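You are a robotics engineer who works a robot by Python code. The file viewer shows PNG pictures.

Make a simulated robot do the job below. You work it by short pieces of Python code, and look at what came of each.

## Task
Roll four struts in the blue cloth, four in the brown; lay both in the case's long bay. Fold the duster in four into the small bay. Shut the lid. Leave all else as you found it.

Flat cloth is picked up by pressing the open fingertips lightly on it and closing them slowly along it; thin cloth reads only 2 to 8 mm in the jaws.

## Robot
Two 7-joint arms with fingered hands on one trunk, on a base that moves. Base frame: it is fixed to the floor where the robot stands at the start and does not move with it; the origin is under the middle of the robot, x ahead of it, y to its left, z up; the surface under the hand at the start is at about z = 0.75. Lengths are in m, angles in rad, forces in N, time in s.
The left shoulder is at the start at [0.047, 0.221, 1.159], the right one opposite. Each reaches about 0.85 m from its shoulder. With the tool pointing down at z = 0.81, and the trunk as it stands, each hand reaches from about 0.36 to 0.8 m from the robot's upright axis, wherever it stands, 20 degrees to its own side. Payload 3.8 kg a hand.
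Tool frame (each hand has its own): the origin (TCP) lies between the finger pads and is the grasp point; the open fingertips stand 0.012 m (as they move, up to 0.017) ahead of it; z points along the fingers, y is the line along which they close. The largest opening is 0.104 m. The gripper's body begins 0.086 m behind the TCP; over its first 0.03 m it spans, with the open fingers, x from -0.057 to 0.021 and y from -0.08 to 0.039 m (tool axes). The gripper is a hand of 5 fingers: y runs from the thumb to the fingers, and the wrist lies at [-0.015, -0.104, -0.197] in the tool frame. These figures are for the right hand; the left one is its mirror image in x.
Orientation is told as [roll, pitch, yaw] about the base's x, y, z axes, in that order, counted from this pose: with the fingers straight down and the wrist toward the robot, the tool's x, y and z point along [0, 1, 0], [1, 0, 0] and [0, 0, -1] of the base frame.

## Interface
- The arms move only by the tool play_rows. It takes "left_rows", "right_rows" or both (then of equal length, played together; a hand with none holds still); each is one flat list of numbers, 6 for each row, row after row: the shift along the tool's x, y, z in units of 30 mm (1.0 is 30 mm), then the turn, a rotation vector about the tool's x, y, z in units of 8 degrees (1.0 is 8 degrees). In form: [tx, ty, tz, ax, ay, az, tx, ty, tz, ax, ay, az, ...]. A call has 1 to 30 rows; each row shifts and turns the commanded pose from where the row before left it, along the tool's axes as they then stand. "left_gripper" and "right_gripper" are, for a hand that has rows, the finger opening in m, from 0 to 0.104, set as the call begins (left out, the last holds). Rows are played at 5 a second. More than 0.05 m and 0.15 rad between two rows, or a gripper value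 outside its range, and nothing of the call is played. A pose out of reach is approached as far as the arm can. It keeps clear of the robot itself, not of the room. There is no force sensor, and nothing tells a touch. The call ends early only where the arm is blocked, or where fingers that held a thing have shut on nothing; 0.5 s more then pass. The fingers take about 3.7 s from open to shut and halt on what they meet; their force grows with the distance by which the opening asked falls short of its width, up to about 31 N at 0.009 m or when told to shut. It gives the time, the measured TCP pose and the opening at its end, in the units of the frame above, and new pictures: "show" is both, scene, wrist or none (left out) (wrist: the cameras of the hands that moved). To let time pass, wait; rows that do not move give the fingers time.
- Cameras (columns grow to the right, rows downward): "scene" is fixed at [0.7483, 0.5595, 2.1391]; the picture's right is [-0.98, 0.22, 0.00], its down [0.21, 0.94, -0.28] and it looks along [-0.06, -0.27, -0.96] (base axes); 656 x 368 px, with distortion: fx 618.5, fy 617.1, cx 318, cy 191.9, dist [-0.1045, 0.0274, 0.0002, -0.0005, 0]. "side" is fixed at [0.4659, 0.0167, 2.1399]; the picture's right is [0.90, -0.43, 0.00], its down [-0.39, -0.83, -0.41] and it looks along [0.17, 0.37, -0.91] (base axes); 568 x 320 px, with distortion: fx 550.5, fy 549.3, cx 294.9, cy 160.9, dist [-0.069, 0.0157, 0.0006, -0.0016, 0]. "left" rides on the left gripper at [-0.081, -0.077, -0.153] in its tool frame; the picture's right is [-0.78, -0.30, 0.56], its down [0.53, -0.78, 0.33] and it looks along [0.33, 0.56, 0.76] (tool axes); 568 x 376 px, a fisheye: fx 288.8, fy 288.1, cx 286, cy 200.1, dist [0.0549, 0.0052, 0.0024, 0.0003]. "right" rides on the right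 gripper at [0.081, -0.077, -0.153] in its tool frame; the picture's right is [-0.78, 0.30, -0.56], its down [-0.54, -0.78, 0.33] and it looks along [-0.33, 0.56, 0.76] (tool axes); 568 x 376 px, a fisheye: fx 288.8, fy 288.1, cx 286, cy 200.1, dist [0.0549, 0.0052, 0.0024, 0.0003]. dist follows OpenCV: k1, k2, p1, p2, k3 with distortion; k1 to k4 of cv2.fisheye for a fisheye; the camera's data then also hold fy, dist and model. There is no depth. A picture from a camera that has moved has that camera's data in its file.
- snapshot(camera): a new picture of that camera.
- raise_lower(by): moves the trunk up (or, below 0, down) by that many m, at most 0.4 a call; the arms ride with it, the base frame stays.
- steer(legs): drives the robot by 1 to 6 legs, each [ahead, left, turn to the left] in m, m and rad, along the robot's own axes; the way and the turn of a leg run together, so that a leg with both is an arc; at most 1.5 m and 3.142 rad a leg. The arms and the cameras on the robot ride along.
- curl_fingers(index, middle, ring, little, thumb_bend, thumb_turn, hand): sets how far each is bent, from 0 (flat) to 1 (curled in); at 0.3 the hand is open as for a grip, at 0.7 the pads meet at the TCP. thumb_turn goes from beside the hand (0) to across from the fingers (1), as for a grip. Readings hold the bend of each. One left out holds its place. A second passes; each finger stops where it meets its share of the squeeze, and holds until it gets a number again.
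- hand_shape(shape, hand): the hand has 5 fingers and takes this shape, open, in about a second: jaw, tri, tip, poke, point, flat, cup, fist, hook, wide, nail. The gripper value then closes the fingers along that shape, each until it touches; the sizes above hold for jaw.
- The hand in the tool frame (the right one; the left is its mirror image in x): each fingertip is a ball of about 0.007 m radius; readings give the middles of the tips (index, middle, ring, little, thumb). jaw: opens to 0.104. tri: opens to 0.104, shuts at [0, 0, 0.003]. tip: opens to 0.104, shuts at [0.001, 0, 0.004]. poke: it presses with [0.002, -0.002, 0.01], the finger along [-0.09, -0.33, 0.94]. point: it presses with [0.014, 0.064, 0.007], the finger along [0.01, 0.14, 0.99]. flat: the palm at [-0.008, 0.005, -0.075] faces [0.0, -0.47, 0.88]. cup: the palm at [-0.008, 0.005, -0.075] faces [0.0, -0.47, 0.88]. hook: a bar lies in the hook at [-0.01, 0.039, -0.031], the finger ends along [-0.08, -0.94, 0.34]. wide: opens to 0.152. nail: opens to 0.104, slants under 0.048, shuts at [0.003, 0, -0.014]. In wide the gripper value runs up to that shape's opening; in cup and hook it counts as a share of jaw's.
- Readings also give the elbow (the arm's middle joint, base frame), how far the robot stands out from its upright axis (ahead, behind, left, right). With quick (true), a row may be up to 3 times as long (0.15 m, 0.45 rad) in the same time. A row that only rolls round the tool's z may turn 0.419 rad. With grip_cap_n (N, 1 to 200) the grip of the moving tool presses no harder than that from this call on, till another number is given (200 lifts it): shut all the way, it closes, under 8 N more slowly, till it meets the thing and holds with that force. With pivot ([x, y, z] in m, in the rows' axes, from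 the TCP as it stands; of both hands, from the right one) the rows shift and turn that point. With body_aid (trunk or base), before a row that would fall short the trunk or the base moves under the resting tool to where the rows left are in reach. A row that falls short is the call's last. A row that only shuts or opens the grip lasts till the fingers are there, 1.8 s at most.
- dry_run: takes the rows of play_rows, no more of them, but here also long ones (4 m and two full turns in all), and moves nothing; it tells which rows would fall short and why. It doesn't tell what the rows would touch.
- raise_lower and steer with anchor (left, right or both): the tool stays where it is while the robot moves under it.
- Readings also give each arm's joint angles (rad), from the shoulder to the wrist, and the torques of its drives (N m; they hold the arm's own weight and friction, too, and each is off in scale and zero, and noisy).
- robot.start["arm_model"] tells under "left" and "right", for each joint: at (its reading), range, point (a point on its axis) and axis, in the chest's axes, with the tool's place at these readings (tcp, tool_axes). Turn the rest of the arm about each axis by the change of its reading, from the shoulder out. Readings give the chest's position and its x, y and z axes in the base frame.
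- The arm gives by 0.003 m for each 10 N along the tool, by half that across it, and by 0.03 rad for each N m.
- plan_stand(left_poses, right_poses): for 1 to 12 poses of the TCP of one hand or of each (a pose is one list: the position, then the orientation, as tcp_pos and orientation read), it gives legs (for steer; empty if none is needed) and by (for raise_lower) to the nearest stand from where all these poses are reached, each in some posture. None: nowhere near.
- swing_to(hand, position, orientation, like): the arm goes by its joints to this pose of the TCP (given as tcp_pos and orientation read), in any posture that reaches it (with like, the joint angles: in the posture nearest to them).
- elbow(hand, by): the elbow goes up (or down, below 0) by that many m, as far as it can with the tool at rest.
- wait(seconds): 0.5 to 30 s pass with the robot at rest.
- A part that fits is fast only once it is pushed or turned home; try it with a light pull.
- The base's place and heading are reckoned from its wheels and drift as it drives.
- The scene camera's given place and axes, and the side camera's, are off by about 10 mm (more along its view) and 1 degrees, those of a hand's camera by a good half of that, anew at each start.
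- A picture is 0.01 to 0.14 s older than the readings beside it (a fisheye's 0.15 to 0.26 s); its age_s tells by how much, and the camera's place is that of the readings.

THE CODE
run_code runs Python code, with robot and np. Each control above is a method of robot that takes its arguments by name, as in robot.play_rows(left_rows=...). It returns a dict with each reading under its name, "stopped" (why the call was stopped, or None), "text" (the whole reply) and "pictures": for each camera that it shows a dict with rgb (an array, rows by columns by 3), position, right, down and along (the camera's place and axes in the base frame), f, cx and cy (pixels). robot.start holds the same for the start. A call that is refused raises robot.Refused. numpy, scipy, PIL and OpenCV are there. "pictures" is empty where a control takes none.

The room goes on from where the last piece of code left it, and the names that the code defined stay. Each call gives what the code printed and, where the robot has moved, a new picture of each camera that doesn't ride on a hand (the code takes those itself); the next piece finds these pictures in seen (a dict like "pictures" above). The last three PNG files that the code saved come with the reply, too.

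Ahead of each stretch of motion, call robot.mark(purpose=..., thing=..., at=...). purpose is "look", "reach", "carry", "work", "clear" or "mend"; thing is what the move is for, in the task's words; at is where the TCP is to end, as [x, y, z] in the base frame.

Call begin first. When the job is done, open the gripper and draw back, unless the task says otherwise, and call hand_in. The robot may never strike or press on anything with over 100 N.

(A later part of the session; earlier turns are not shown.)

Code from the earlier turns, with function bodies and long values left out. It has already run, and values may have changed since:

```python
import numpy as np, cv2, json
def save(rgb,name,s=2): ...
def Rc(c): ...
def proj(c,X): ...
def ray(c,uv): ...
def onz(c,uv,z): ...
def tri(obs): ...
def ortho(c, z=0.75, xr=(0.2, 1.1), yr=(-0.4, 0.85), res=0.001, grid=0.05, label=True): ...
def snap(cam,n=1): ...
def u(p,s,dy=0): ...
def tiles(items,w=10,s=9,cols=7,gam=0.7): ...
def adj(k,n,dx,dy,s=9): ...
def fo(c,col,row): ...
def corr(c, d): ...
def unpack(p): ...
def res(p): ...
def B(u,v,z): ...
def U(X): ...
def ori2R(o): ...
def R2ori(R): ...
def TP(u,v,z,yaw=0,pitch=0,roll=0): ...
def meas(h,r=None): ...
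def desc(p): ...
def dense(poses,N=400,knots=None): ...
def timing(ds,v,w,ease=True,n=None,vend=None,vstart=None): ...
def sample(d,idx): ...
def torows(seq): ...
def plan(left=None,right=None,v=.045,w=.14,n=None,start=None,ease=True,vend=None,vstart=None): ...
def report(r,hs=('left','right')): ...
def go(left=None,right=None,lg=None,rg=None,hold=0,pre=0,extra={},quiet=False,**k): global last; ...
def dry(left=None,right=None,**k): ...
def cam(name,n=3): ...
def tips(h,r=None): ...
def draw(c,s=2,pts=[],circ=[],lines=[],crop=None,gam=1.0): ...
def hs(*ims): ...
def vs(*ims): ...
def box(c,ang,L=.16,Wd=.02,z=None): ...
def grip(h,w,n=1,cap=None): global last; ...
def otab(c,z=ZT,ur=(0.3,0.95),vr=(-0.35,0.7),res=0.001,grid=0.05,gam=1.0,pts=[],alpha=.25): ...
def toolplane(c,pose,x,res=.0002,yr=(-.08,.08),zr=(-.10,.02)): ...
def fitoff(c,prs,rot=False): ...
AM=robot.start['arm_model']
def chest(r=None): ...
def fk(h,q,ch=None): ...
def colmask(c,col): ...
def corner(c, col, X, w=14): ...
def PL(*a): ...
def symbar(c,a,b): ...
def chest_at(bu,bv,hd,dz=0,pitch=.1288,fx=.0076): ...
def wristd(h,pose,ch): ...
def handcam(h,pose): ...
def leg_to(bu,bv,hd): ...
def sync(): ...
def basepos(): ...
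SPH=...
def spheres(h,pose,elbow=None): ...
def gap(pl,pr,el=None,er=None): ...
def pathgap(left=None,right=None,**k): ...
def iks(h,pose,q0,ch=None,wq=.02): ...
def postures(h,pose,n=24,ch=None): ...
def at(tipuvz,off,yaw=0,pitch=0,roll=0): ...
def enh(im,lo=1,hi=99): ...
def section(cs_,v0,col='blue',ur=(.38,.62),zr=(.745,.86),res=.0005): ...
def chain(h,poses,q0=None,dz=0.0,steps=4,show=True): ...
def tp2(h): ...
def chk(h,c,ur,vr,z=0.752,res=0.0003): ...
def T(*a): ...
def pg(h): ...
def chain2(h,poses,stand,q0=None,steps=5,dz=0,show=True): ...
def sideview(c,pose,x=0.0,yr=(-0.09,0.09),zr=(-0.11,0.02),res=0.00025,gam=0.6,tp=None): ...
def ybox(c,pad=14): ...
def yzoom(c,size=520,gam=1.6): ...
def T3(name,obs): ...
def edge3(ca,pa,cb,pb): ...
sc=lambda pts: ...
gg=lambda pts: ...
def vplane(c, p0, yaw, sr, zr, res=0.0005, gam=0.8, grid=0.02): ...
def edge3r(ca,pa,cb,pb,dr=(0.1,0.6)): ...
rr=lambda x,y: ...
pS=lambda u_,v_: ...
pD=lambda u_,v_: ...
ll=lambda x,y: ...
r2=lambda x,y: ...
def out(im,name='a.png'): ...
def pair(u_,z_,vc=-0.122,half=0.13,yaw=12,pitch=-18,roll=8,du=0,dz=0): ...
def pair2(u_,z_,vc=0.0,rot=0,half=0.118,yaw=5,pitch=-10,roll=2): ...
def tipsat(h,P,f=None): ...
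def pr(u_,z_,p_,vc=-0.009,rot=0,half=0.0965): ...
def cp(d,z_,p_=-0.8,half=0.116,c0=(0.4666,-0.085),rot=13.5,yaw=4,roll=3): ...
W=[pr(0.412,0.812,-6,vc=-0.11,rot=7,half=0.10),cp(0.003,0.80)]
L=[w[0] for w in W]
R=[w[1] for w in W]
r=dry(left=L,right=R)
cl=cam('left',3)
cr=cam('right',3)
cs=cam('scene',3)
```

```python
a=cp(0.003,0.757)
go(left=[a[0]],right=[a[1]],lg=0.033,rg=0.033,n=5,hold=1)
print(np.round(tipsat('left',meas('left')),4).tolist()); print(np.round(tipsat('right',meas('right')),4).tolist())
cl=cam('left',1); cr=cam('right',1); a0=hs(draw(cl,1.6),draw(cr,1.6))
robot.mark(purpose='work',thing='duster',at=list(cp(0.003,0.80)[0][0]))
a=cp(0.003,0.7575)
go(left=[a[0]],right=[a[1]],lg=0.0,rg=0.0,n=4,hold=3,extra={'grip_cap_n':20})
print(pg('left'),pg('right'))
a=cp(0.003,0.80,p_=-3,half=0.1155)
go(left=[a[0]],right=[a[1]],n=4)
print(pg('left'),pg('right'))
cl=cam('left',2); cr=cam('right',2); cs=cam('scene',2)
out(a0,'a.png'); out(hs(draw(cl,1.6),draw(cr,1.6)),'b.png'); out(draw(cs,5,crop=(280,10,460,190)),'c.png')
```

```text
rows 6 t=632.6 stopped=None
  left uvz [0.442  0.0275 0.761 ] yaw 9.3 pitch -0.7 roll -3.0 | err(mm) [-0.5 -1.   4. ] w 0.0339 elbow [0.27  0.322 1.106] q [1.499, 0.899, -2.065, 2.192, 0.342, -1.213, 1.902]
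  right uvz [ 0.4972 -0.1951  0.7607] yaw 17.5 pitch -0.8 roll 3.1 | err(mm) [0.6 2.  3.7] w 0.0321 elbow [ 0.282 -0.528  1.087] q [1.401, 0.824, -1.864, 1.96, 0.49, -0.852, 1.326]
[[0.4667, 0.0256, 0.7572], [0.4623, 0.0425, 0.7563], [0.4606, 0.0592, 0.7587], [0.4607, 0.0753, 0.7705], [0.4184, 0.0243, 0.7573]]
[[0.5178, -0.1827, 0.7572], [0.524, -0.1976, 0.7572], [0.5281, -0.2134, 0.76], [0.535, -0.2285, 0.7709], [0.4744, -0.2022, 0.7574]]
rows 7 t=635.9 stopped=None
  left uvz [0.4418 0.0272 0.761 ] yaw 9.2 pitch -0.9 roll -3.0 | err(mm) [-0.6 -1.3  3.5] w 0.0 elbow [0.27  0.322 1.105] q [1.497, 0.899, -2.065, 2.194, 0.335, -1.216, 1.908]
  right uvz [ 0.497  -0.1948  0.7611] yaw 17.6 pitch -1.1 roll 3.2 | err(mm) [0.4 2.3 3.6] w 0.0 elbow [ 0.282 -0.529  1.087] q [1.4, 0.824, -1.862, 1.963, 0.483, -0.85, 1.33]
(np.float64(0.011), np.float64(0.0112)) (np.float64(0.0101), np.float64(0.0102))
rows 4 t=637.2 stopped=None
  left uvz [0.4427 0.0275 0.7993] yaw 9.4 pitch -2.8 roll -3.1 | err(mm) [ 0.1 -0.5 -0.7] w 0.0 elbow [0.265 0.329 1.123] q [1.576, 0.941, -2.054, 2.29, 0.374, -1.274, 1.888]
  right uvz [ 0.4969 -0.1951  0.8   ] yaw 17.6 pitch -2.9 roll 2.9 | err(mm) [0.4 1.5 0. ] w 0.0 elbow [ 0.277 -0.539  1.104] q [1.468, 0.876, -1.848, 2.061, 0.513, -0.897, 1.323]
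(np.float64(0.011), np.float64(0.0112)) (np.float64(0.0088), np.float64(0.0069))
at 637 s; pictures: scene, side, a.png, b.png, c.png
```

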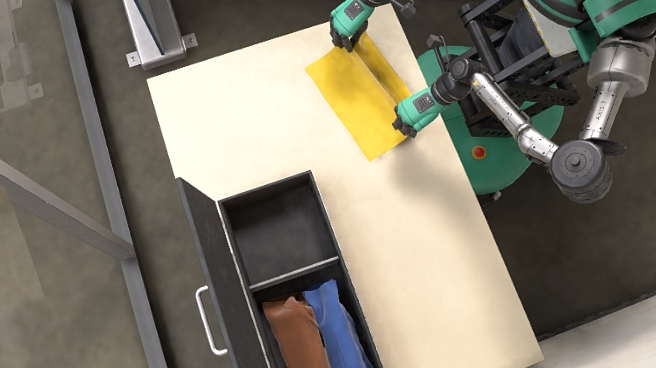

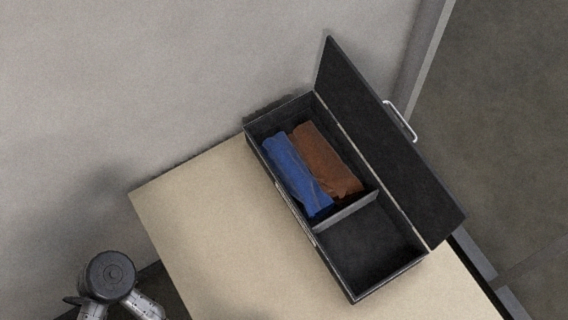

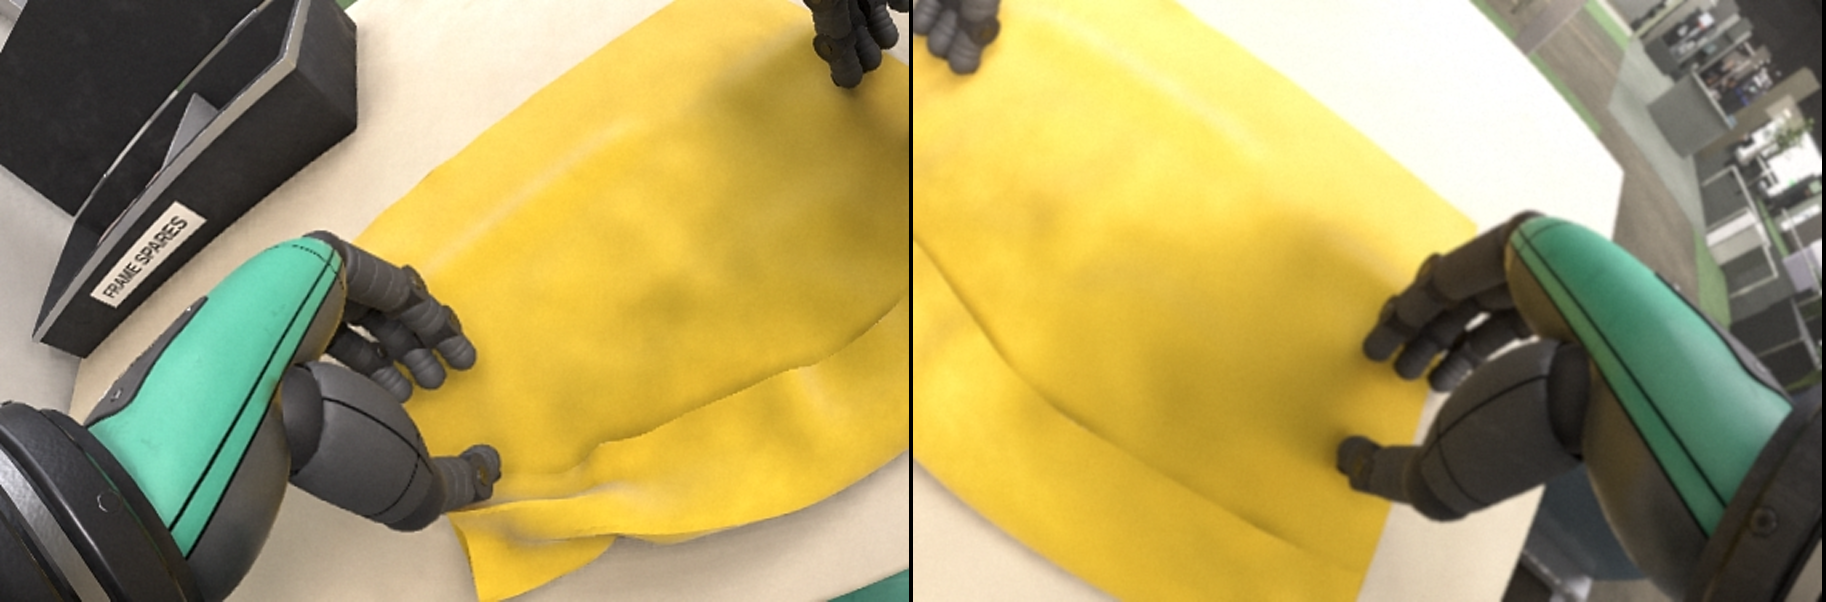

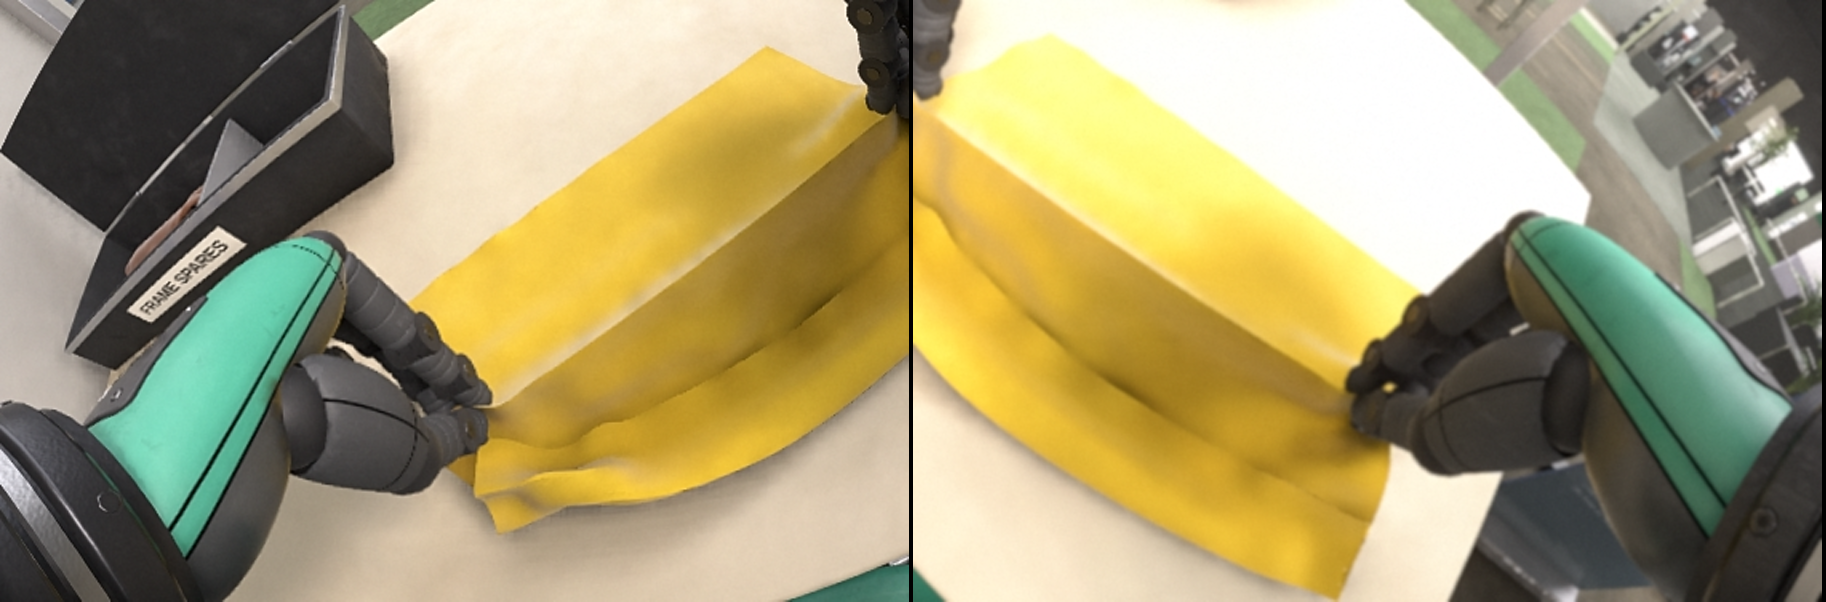

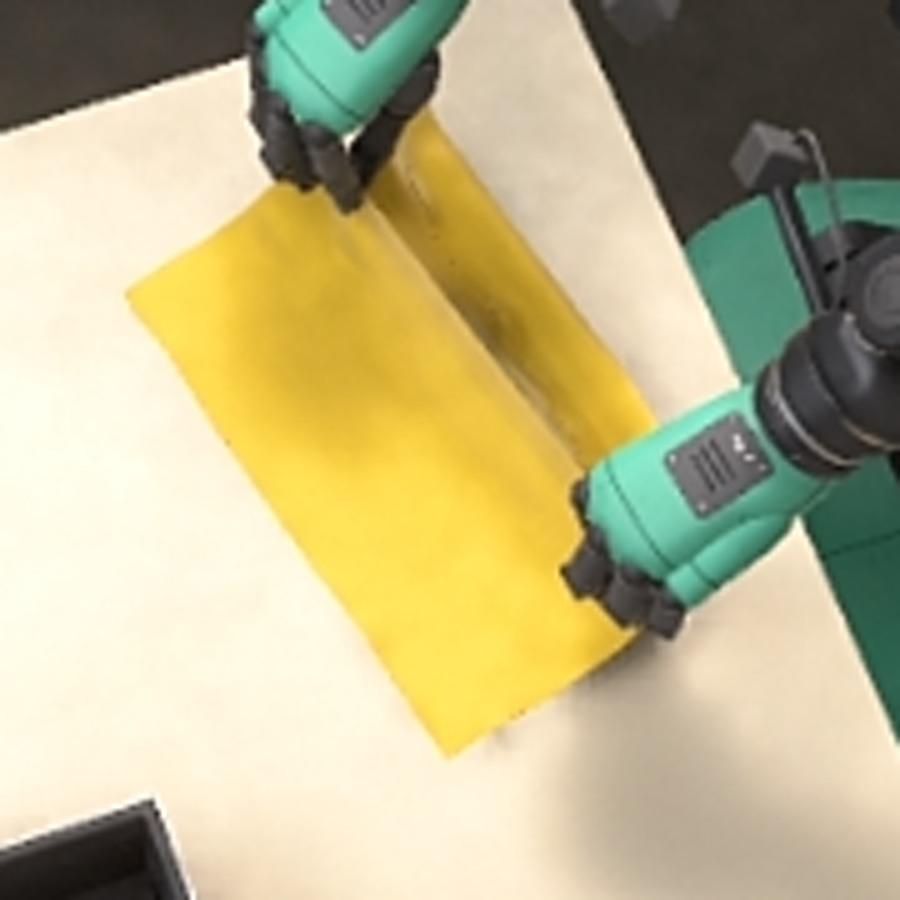

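```python
print(np.round(AM['left']['range'],2).tolist(),np.round(AM['right']['range'],2).tolist()); print(np.round(SPH,3).tolist())
def opp(u_,v_,z_,rot=0,sp=0.10,tilt=0,lean=0,dy=0):
    # left hand far, right hand near; spine along rot; tilt>0: fingers point along the spine (forward); lean>0: fingers point to +v
    s,c_=np.sin(np.radians(rot)),np.cos(np.radians(rot))
    return (TP(u_+sp/2*c_,v_+sp/2*s,z_,rot-90+dy,lean,tilt),TP(u_-sp/2*c_,v_-sp/2*s,z_,rot+90-dy,-lean,-tilt))
for sp in(0.09,0.10,0.11):
    for dy in (0,10): print(sp,dy,gap(*opp(0.55,0,0.76,sp=sp,dy=dy)))
for stand,dz in (((0.137,0.06,0),0),((0.15,0.07,0),-0.08)):
  for tilt in (0,12):
    print('stand',stand,dz,'tilt',tilt)
    P=[opp(0.56,0.0,0.80),opp(0.56,0.0,0.76),opp(0.58,0.02,0.96),opp(0.785,0.105,0.96,tilt=tilt),opp(0.785,0.105,0.90,tilt=tilt),opp(0.785,0.22,0.785,tilt=tilt)]
    chain2('left',[p[0] for p in P],stand,dz=dz); chain2('right',[p[1] for p in P],stand,dz=dz)
```

```text
[[-1.15, 2.97], [-0.4, 2.57], [-2.57, 2.57], [0.03, 2.51], [-2.86, 2.86], [-2.01, 2.01], [-3.0, 3.0]] [[-1.15, 2.97], [-0.4, 2.57], [-2.57, 2.57], [0.03, 2.51], [-2.86, 2.86], [-2.01, 2.01], [-3.0, 3.0]]
[[0.0, 0.0, 0.0, 0.014], [-0.025, 0.01, -0.005, 0.014], [-0.012, 0.025, -0.035, 0.026], [-0.04, 0.02, -0.035, 0.022], [0.0, -0.035, -0.035, 0.018], [0.0, -0.04, -0.07, 0.028], [-0.015, 0.012, -0.085, 0.036], [-0.018, -0.02, -0.11, 0.04], [-0.015, -0.055, -0.14, 0.042], [-0.015, -0.08, -0.17, 0.045], [-0.015, -0.104, -0.197, 0.056], [0.045, -0.077, -0.153, 0.014], [0.081, -0.077, -0.153, 0.026]]
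0.09 0 (0.012, (4, 3))
0.09 10 (0.006, (4, 3))
0.1 0 (0.022, (4, 3))
0.1 10 (0.015, (4, 3))
0.11 0 (0.031, (5, 3))
0.11 10 (0.024, (12, 6))
stand (0.137, 0.06, 0) 0 tilt 0
l [ 0.61 -0.    0.8 ] err 0.0030 [ 1.53  0.4  -1.81  1.46  1.87 -0.7  -0.72] elb [0.459 0.368 1.104]
l [ 0.61 -0.    0.76] err 0.0000 [ 1.45  0.37 -1.82  1.38  1.87 -0.67 -0.79] elb [0.457 0.359 1.082]
l [0.63 0.02 0.96] err 0.0001 [ 1.77  0.49 -1.67  1.54  2.02 -0.97 -0.66] elb [0.455 0.393 1.176]
l [0.835 0.105 0.96 ] err 0.1923 [ 1.69 -0.01 -1.54  0.19  2.16 -1.28 -1.44] elb [0.476 0.249 1.157]
l [0.835 0.105 0.9  ] err 0.2054 [ 1.59 -0.01 -1.53  0.19  2.14 -1.19 -1.49] elb [0.474 0.248 1.129]
l [0.835 0.22  0.785] err 0.2843 [ 1.41  0.15 -1.49  0.19  2.15 -1.08 -1.75] elb [0.466 0.296 1.078]
r [ 0.51 -0.    0.8 ] err 0.0015 [ 1.67  0.88 -2.04  2.02  1.75 -0.57 -0.66] elb [ 0.39  -0.369  1.14 ]
r [ 0.51 -0.    0.76] err 0.0000 [ 1.59  0.83 -2.06  1.94  1.73 -0.51 -0.71] elb [ 0.397 -0.36   1.121]
r [0.53 0.02 0.96] err 0.0001 [ 1.94  0.89 -1.83  2.07  1.99 -0.86 -0.56] elb [ 0.386 -0.37   1.199]
r [0.735 0.105 0.96 ] err 0.0006 [ 1.75  0.17 -1.68  0.86  2.21 -1.15 -1.02] elb [ 0.477 -0.183  1.169]
r [0.735 0.105 0.9  ] err 0.0000 [ 1.65  0.16 -1.7   0.82  2.19 -1.08 -1.09] elb [ 0.476 -0.178  1.139]
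r [0.735 0.22  0.785] err 0.1403 [ 1.39 -0.34 -1.71  0.19  2.2  -0.89 -1.31] elb [ 0.436 -0.035  1.075]
stand (0.137, 0.06, 0) 0 tilt 12
l [ 0.61 -0.    0.8 ] err 0.0030 [ 1.53  0.4  -1.81  1.46  1.87 -0.7  -0.72] elb [0.459 0.368 1.104]
l [ 0.61 -0.    0.76] err 0.0000 [ 1.45  0.37 -1.82  1.38  1.87 -0.67 -0.79] elb [0.457 0.359 1.082]
l [0.63 0.02 0.96] err 0.0001 [ 1.77  0.49 -1.67  1.54  2.02 -0.97 -0.66] elb [0.455 0.393 1.176]
l [0.835 0.105 0.96 ] err 0.0245 [ 1.69 -0.   -1.52  0.21  2.13 -1.25 -1.52] elb [0.476 0.251 1.157]
l [0.835 0.105 0.9  ] err 0.0377 [ 1.59 -0.01 -1.52  0.19  2.13 -1.17 -1.59] elb [0.474 0.247 1.129]
l [0.835 0.22  0.785] err 0.1215 [ 1.4   0.16 -1.47  0.19  2.16 -1.06 -1.87] elb [0.465 0.298 1.075]
r [ 0.51 -0.    0.8 ] err 0.0015 [ 1.67  0.88 -2.04  2.02  1.75 -0.57 -0.66] elb [ 0.39  -0.369  1.14 ]
r [ 0.51 -0.    0.76] err 0.0000 [ 1.59  0.83 -2.06  1.94  1.73 -0.51 -0.71] elb [ 0.397 -0.36   1.121]
r [0.53 0.02 0.96] err 0.0001 [ 1.94  0.89 -1.83  2.07  1.99 -0.86 -0.56] elb [ 0.386 -0.37   1.199]
r [0.735 0.105 0.96 ] err 0.0003 [ 1.79  0.32 -1.72  1.18  2.05 -0.9  -0.93] elb [ 0.47  -0.225  1.179]
r [0.735 0.105 0.9  ] err 0.0000 [ 1.69  0.3  -1.75  1.15  2.03 -0.82 -0.98] elb [ 0.471 -0.221  1.15 ]
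r [0.735 0.22  0.785] err 0.0012 [ 1.41 -0.25 -1.72  0.41  2.05 -0.78 -1.24] elb [ 0.447 -0.062  1.075]
stand (0.15, 0.07, 0) -0.08 tilt 0
l [ 0.61 -0.    0.8 ] err 0.0018 [ 1.66  0.44 -1.76  1.61  1.86 -0.79 -0.56] elb [0.473 0.389 1.063]
l [ 0.61 -0.    0.76] err 0.0000 [ 1.6   0.42 -1.79  1.56  1.84 -0.74 -0.6 ] elb [0.473 0.384 1.044]
l [0.63 0.02 0.96] err 0.0001 [ 1.88  0.48 -1.58  1.55  2.06 -1.08 -0.56] elb [0.465 0.399 1.128]
l [0.835 0.105 0.96 ] err 0.1631 [ 1.81 -0.02 -1.5   0.19  2.15 -1.4  -1.35] elb [0.486 0.255 1.114]
l [0.835 0.105 0.9  ] err 0.1576 [ 1.72 -0.02 -1.5   0.19  2.13 -1.34 -1.4 ] elb [0.488 0.254 1.086]
l [0.835 0.22  0.785] err 0.1560 [ 1.54  0.15 -1.49  0.19  2.13 -1.29 -1.65] elb [0.487 0.305 1.034]
r [ 0.51 -0.    0.8 ] err 0.0009 [ 1.75  1.02 -1.88  2.18  1.78 -0.76 -0.58] elb [ 0.374 -0.386  1.078]
r [ 0.51 -0.    0.76] err 0.0000 [ 1.68  0.99 -1.93  2.13  1.72 -0.69 -0.61] elb [ 0.38  -0.38   1.064]
r [0.53 0.02 0.96] err 0.0001 [ 2.    0.94 -1.65  2.09  2.09 -1.04 -0.5 ] elb [ 0.384 -0.371  1.133]
r [0.735 0.105 0.96 ] err 0.0004 [ 1.86  0.24 -1.6   0.95  2.19 -1.25 -0.92] elb [ 0.484 -0.191  1.123]
r [0.735 0.105 0.9  ] err 0.0000 [ 1.77  0.26 -1.63  0.99  2.16 -1.15 -0.95] elb [ 0.486 -0.197  1.096]
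r [0.735 0.22  0.785] err 0.0018 [ 1.54 -0.27 -1.65  0.34  2.15 -1.09 -1.15] elb [ 0.467 -0.046  1.033]
stand (0.15, 0.07, 0) -0.08 tilt 12
l [ 0.61 -0.    0.8 ] err 0.0018 [ 1.66  0.44 -1.76  1.61  1.86 -0.79 -0.56] elb [0.473 0.389 1.063]
l [ 0.61 -0.    0.76] err 0.0000 [ 1.6   0.42 -1.79  1.56  1.84 -0.74 -0.6 ] elb [0.473 0.384 1.044]
l [0.63 0.02 0.96] err 0.0001 [ 1.88  0.48 -1.58  1.55  2.06 -1.08 -0.56] elb [0.465 0.399 1.128]
l [0.835 0.105 0.96 ] err 0.0031 [ 1.81  0.05 -1.5   0.34  2.11 -1.34 -1.38] elb [0.488 0.275 1.114]
l [0.835 0.105 0.9  ] err 0.0002 [ 1.71  0.11 -1.52  0.46  2.1  -1.23 -1.38] elb [0.49  0.294 1.085]
l [0.835 0.22  0.785] err 0.0005 [ 1.52  0.25 -1.49  0.38  2.13 -1.22 -1.69] elb [0.483 0.336 1.03 ]
r [ 0.51 -0.    0.8 ] err 0.0009 [ 1.75  1.02 -1.88  2.18  1.78 -0.76 -0.58] elb [ 0.374 -0.386  1.078]
r [ 0.51 -0.    0.76] err 0.0000 [ 1.68  0.99 -1.93  2.13  1.72 -0.69 -0.61] elb [ 0.38  -0.38   1.064]
r [0.53 0.02 0.96] err 0.0001 [ 2.    0.94 -1.65  2.09  2.09 -1.04 -0.5 ] elb [ 0.384 -0.371  1.133]
r [0.735 0.105 0.96 ] err 0.0002 [ 1.89  0.37 -1.63  1.24  2.04 -1.03 -0.85] elb [ 0.475 -0.23   1.129]
r [0.735 0.105 0.9  ] err 0.0000 [ 1.8   0.39 -1.67  1.27  2.   -0.93 -0.87] elb [ 0.478 -0.234  1.104]
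r [0.735 0.22  0.785] err 0.0002 [ 1.59 -0.01 -1.73  0.89  1.94 -0.78 -0.91] elb [ 0.487 -0.12   1.043]
at 637 s; pictures: none, as the robot has not moved
```

```python
def q2(u_,z_,p_,vc=-0.10,rot=0,half=0.1145): return pair2(u_,z_,vc=vc,rot=rot,half=half,yaw=4,pitch=p_,roll=3)
W=[q2(0.475,0.875,-5,vc=-0.083,rot=13),q2(0.52,0.935,-8,vc=-0.087,rot=9),q2(0.67,0.92,-10)]
L=[w[0] for w in W]; R=[w[1] for w in W]
r=dry(left=L,right=R); print(r['text'][:30]); print(pathgap(left=L,right=R))
robot.mark(purpose='work',thing='duster',at=list(L[-1][0]))
go(left=L,right=R,v=.03,hold=2)
print(pg('left'),pg('right'))
cl=cam('left',1); cr=cam('right',1); cs=cam('scene',2)
out(hs(draw(cl,1.6),draw(cr,1.6)),'a.png'); out(draw(cs,5,crop=(230,10,410,200)),'b.png')
```

```text
11 rows: every row is in reach
left fingertips at the last pose, as now bent (base frame): [[0.669, 0.081, 0.916], [0.668, 0.097, 0.915], [0.664, 0.115, 0.918], [0.663, 0.13, 0.929], [0.657, 0.087, 0.915]]
right fingertips at the last pose, as now bent (base frame): [[0.693, -0.131, 0.916], [0.695, -0.15, 0.916], [0.695, -0.166, 0.918], [0.698, -0.182, 0.93], [0.685, -0.139, 0.916]]
every row is in reach
left fin
((0.044, (12, 12)), 2)
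rows 15 t=640.7 stopped=None
  left uvz [0.6701 0.0144 0.9188] yaw -3.8 pitch -10.1 roll -3.3 | err(mm) [ 0.1 -0.1 -1.2] w 0.0 elbow [0.312 0.281 1.17 ] q [1.777, 0.723, -1.861, 1.635, 0.853, -0.833, 1.23]
  right uvz [ 0.6709 -0.2136  0.9195] yaw 4.0 pitch -9.9 roll 2.9 | err(mm) [ 0.9  0.9 -0.5] w 0.0 elbow [ 0.322 -0.493  1.146] q [1.658, 0.675, -1.7, 1.611, 0.806, -0.929, 1.185]
(np.float64(0.011), np.float64(0.0112)) (np.float64(0.0088), np.float64(0.0069))
at 641 s; pictures: scene, side, a.png, b.png
```

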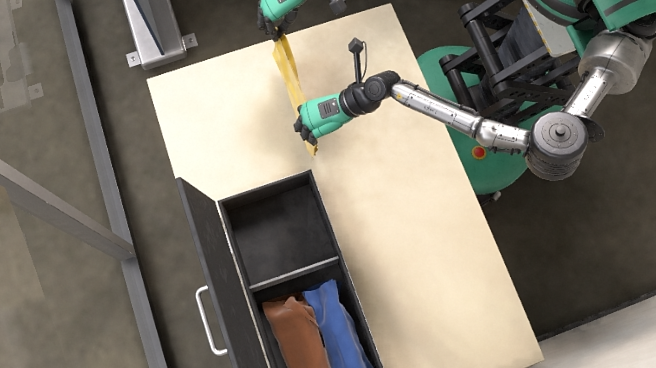

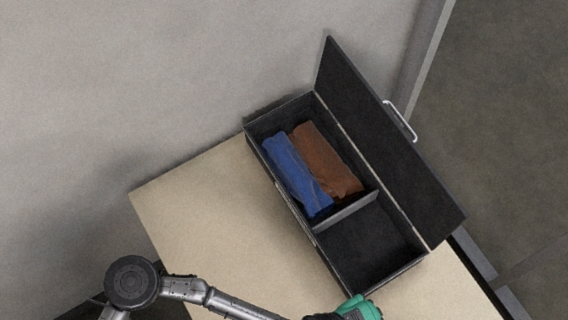

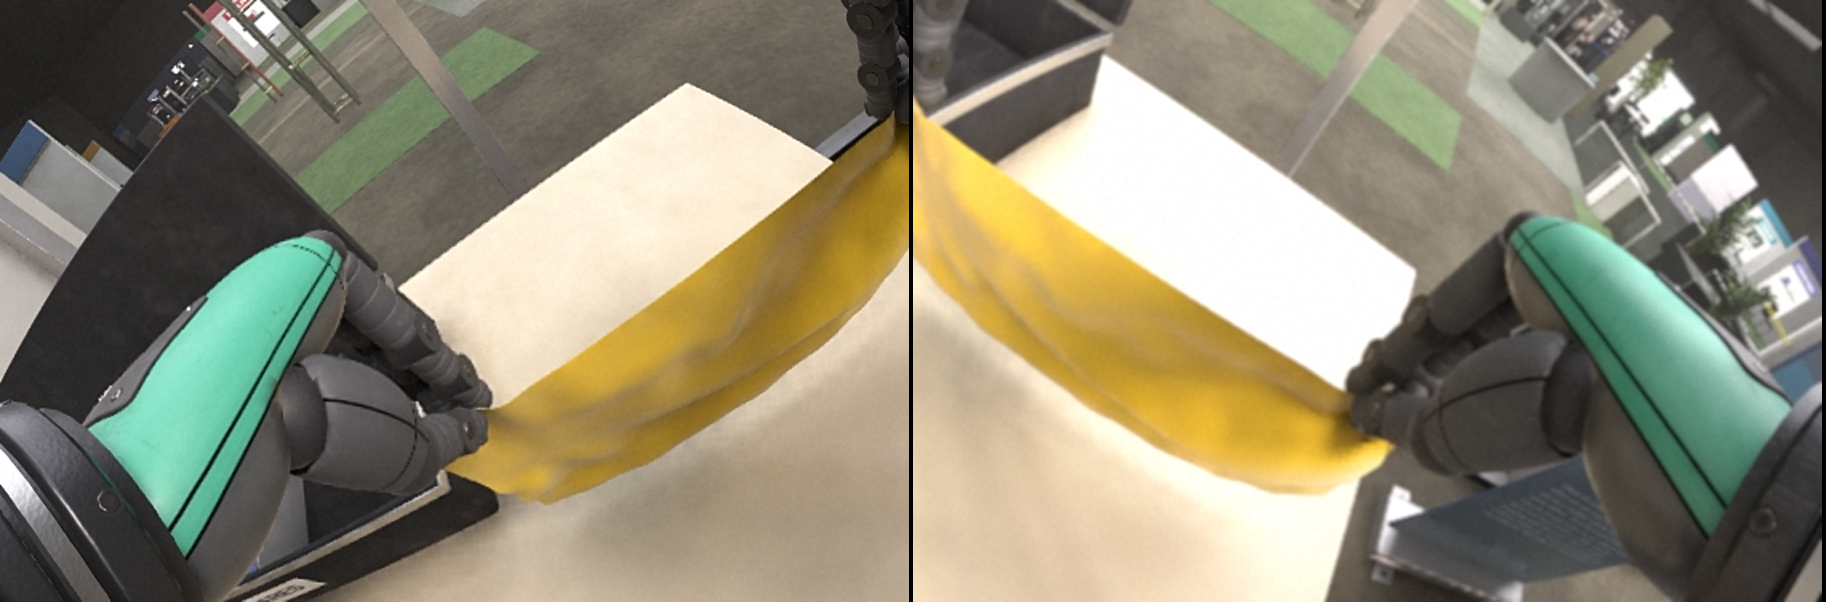

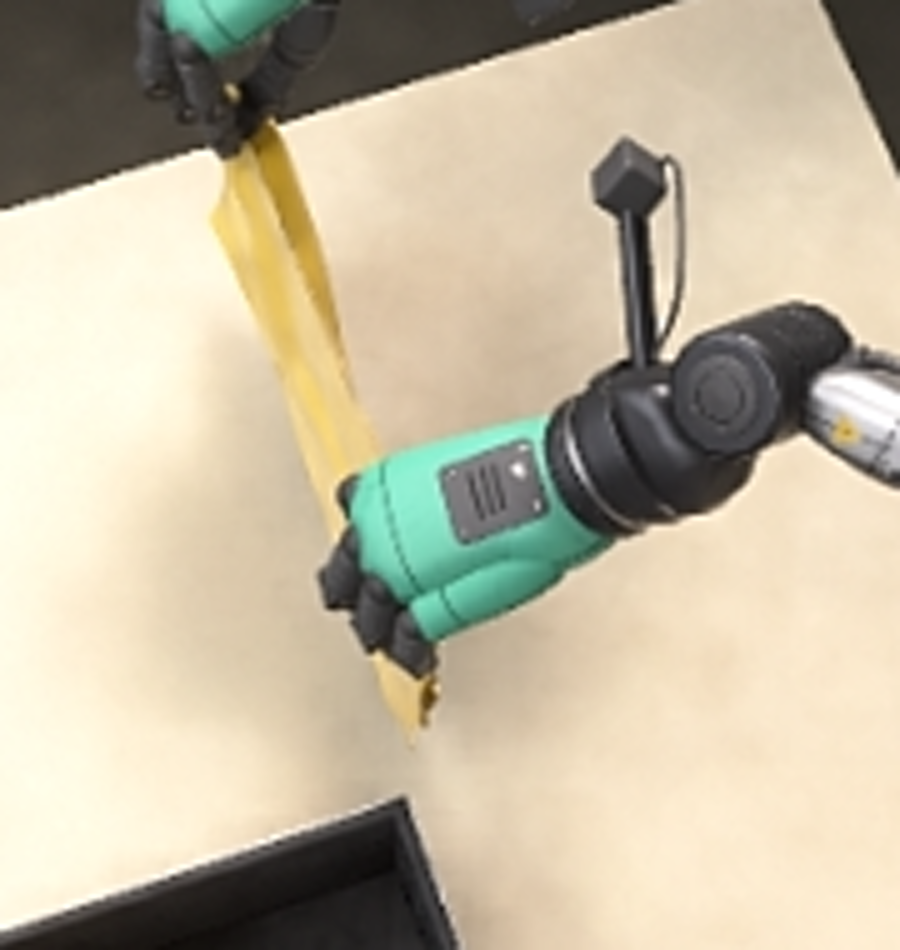

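```python
cl=cam('left',4); cr=cam('right',4); cs=cam('scene',4)
out(vs(draw(cl,5,crop=(270,80,568,330),gam=1.3)[:, :],),'a.png') if False else out(draw(cl,5,crop=(270,80,568,330),gam=1.3),'a.png')
out(draw(cr,5,crop=(0,70,320,320),gam=1.5),'b.png')
out(hs(draw(cs,12,crop=(295,125,335,170)),draw(cs,8,crop=(262,20,315,110))),'c.png')
```

```text
at 641 s; pictures: a.png, b.png, c.png
```

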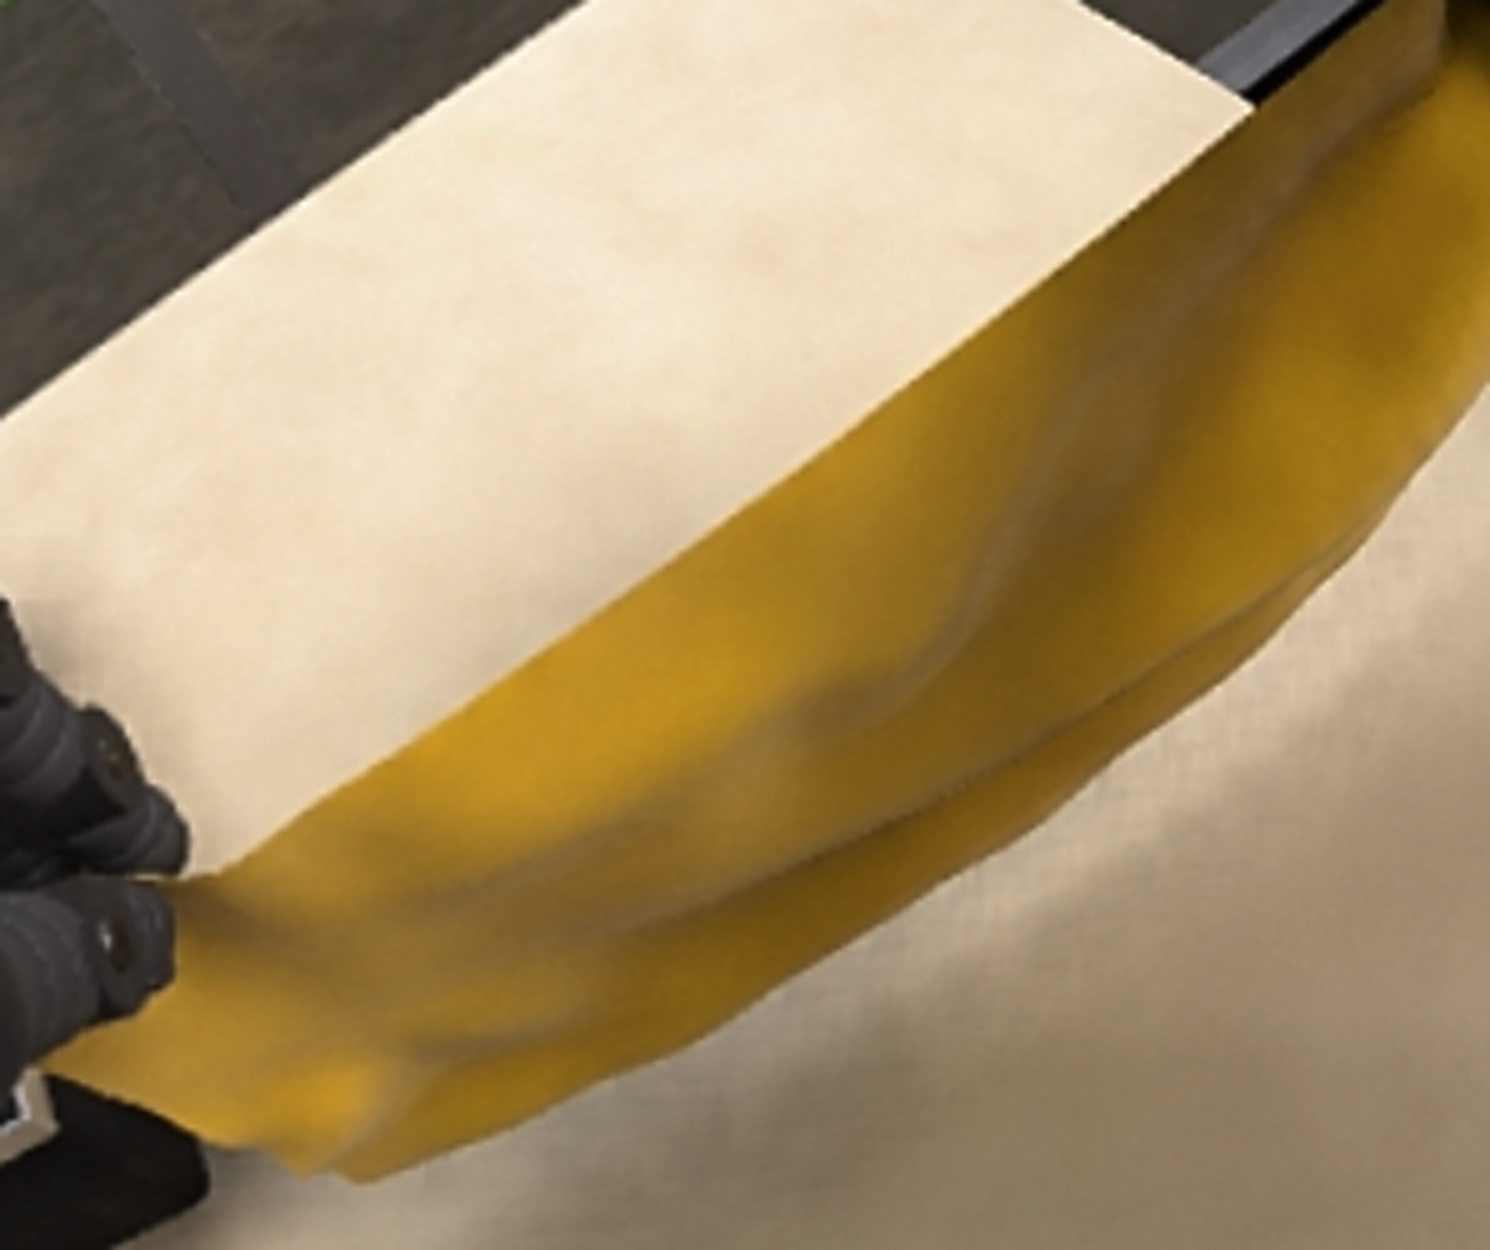

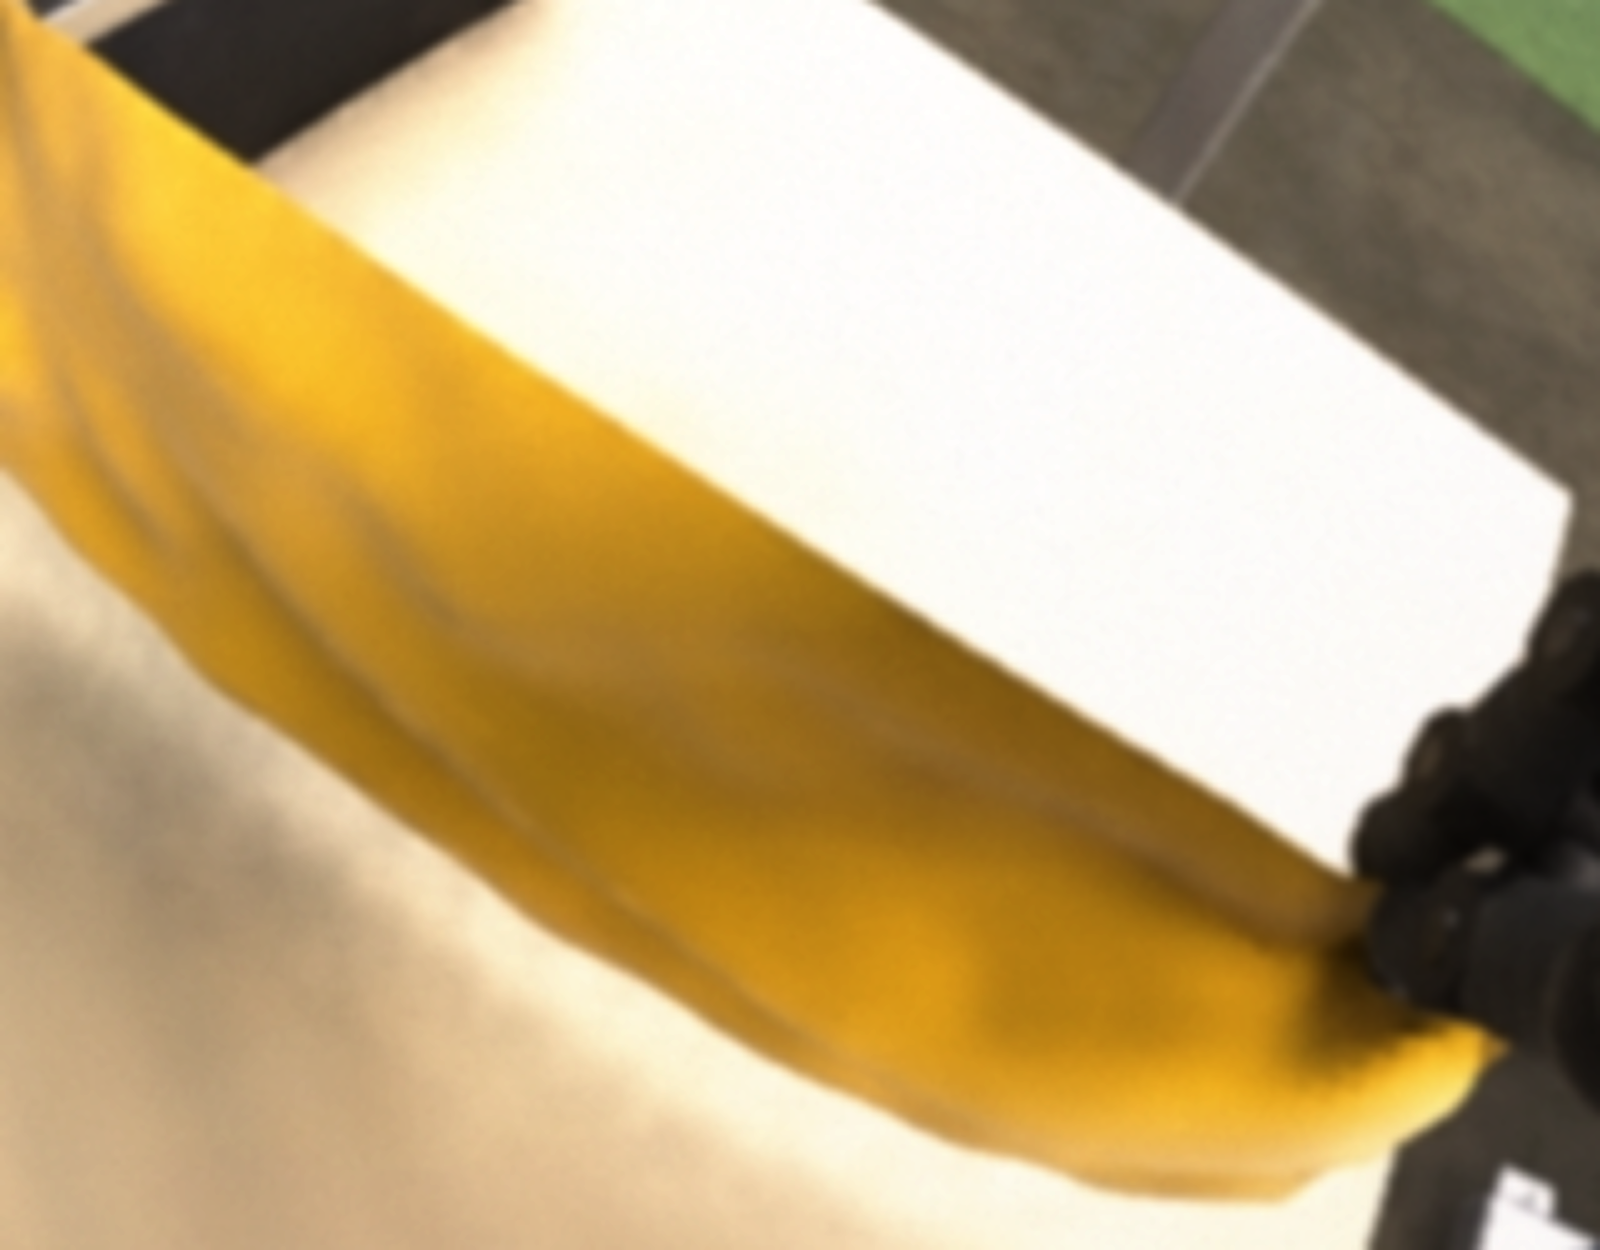

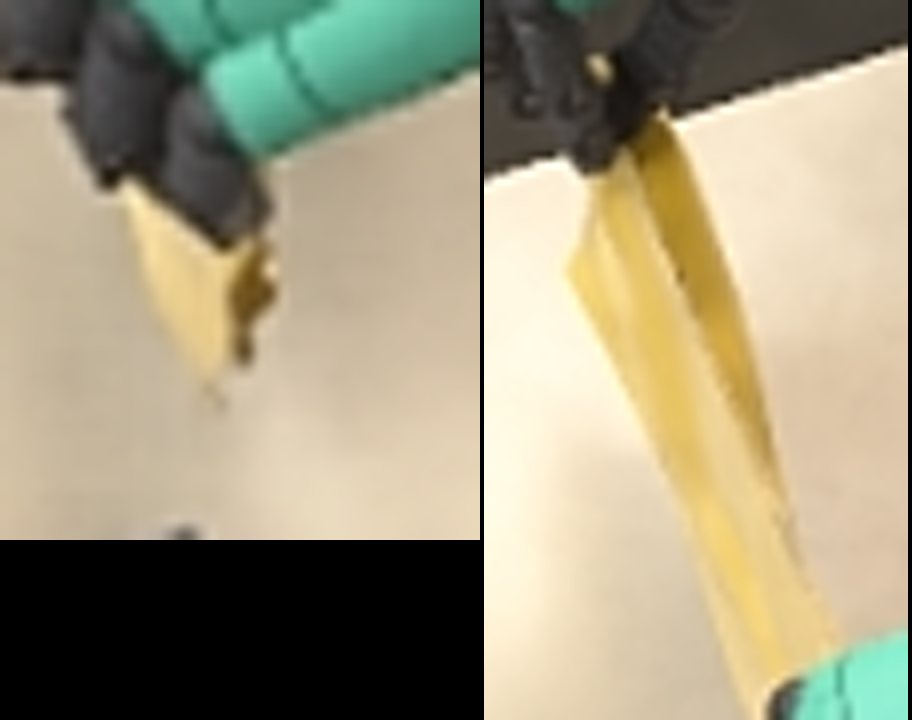

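```python
W=[q2(0.66,0.895,-12),q2(0.615,0.868,-16),q2(0.57,0.838,-20)]
L=[w[0] for w in W]; R=[w[1] for w in W]
go(left=L,right=R,v=.016)
print(pg('left'),pg('right'))
cl=cam('left',2); cr=cam('right',2); cs=cam('scene',3)
out(hs(draw(cl,1.6),draw(cr,1.6)),'a.png'); out(otab(cs,0.752,(0.45,0.72),(-0.32,0.10),0.0004,0.02),'b.png')
```

```text
rows 9 t=643.4 stopped=None
  left uvz [0.5696 0.0144 0.8367] yaw -3.8 pitch -19.9 roll -3.2 | err(mm) [-0.4 -0.1 -1.3] w 0.0 elbow [0.271 0.323 1.114] q [1.515, 0.909, -1.906, 2.028, 0.127, -0.969, 1.71]
  right uvz [ 0.5706 -0.213   0.8373] yaw 4.1 pitch -20.0 roll 3.0 | err(mm) [ 0.6  1.5 -0.7] w 0.0 elbow [ 0.278 -0.534  1.092] q [1.403, 0.853, -1.778, 2.007, 0.127, -1.03, 1.646]
(np.float64(0.0096), np.float64(0.0112)) (np.float64(0.0088), np.float64(0.0074))
at 643 s; pictures: scene, side, a.png, b.png
```

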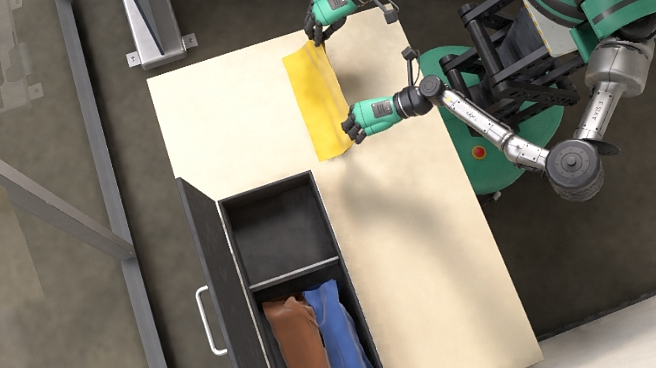

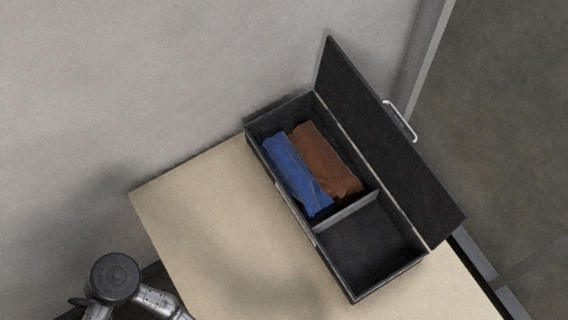

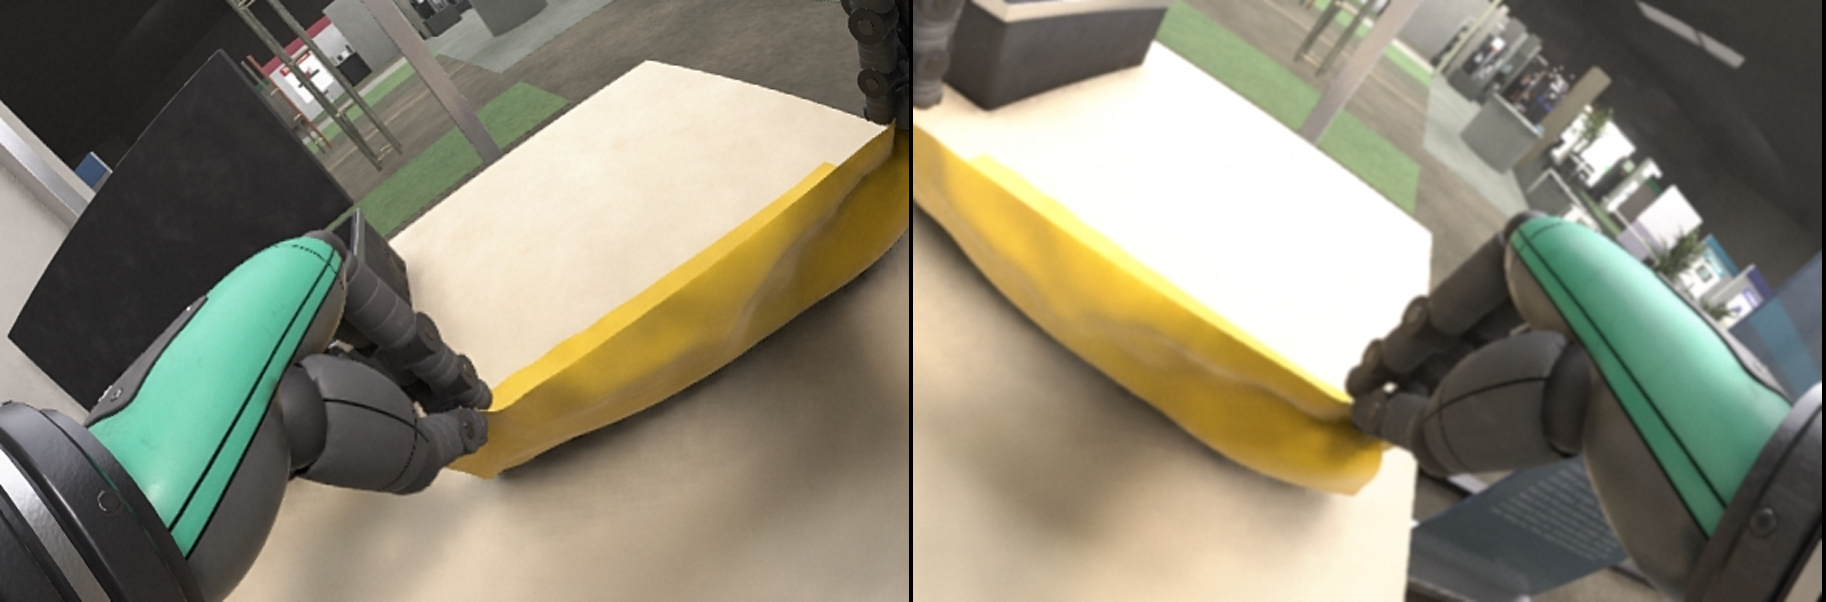

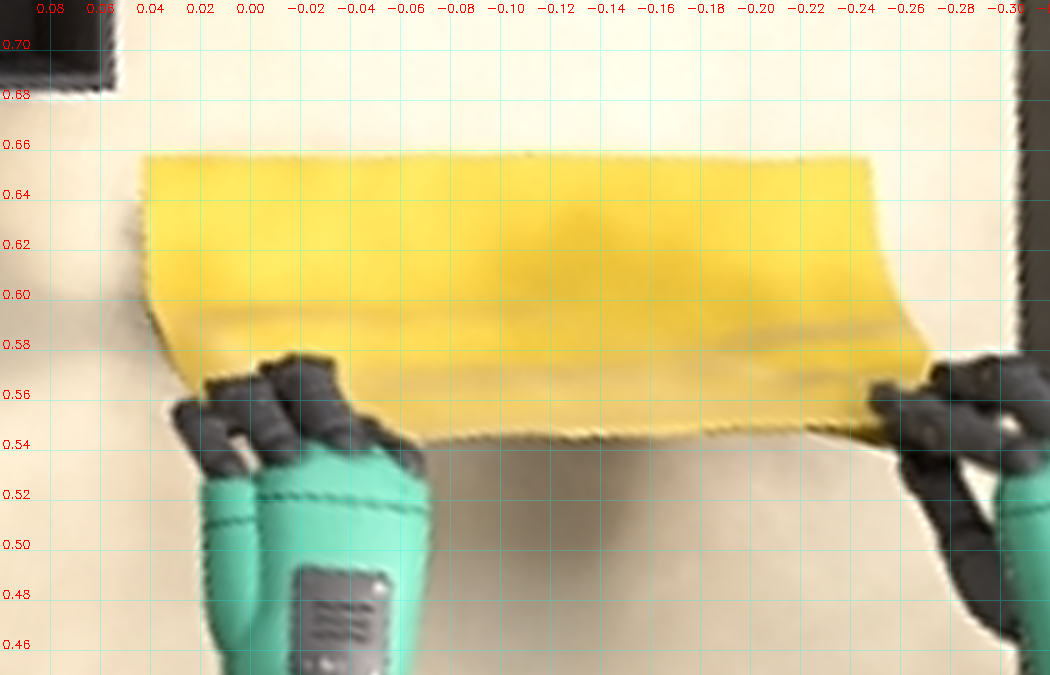

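```python
W=[q2(0.535,0.803,-22),q2(0.512,0.786,-22)]
go(left=[w[0] for w in W],right=[w[1] for w in W],v=.02)
robot.mark(purpose='clear',thing='duster',at=list(q2(0.50,0.82,-15)[0][0]))
e=q2(0.507,0.789,-22)
go(left=[e[0]],right=[e[1]],lg=0.048,rg=0.048,n=4,hold=4)
print(pg('left'),pg('right'))
cl=cam('left',2); cr=cam('right',2); cs=cam('scene',3)
out(hs(draw(cl,1.6),draw(cr,1.6)),'a.png'); out(otab(cs,0.752,(0.42,0.70),(-0.32,0.10),0.0004,0.02),'b.png')
```

```text
rows 5 t=644.7 stopped=None
  left uvz [0.5118 0.0142 0.7849] yaw -3.8 pitch -21.8 roll -3.2 | err(mm) [-0.2 -0.3 -1.1] w 0.0 elbow [0.255 0.328 1.083] q [1.354, 0.935, -1.97, 2.107, -0.168, -1.068, 1.871]
  right uvz [ 0.5131 -0.2128  0.7856] yaw 4.1 pitch -21.8 roll 3.2 | err(mm) [ 1.1  1.7 -0.4] w 0.0 elbow [ 0.259 -0.54   1.062] q [1.248, 0.878, -1.848, 2.086, -0.15, -1.112, 1.799]
rows 8 t=646.4 stopped=None
  left uvz [0.5078 0.0146 0.7879] yaw -3.8 pitch -21.8 roll -3.2 | err(mm) [ 0.8  0.1 -1.1] w 0.048 elbow [0.252 0.331 1.084] q [1.354, 0.948, -1.969, 2.128, -0.168, -1.075, 1.866]
  right uvz [ 0.5072 -0.2136  0.7886] yaw 4.1 pitch -21.8 roll 3.1 | err(mm) [ 0.2  0.9 -0.4] w 0.048 elbow [ 0.257 -0.542  1.063] q [1.246, 0.89, -1.847, 2.112, -0.154, -1.124, 1.794]
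(np.float64(0.0631), np.float64(0.0631)) (np.float64(0.0629), np.float64(0.0622))
at 646 s; pictures: scene, side, a.png, b.png
```

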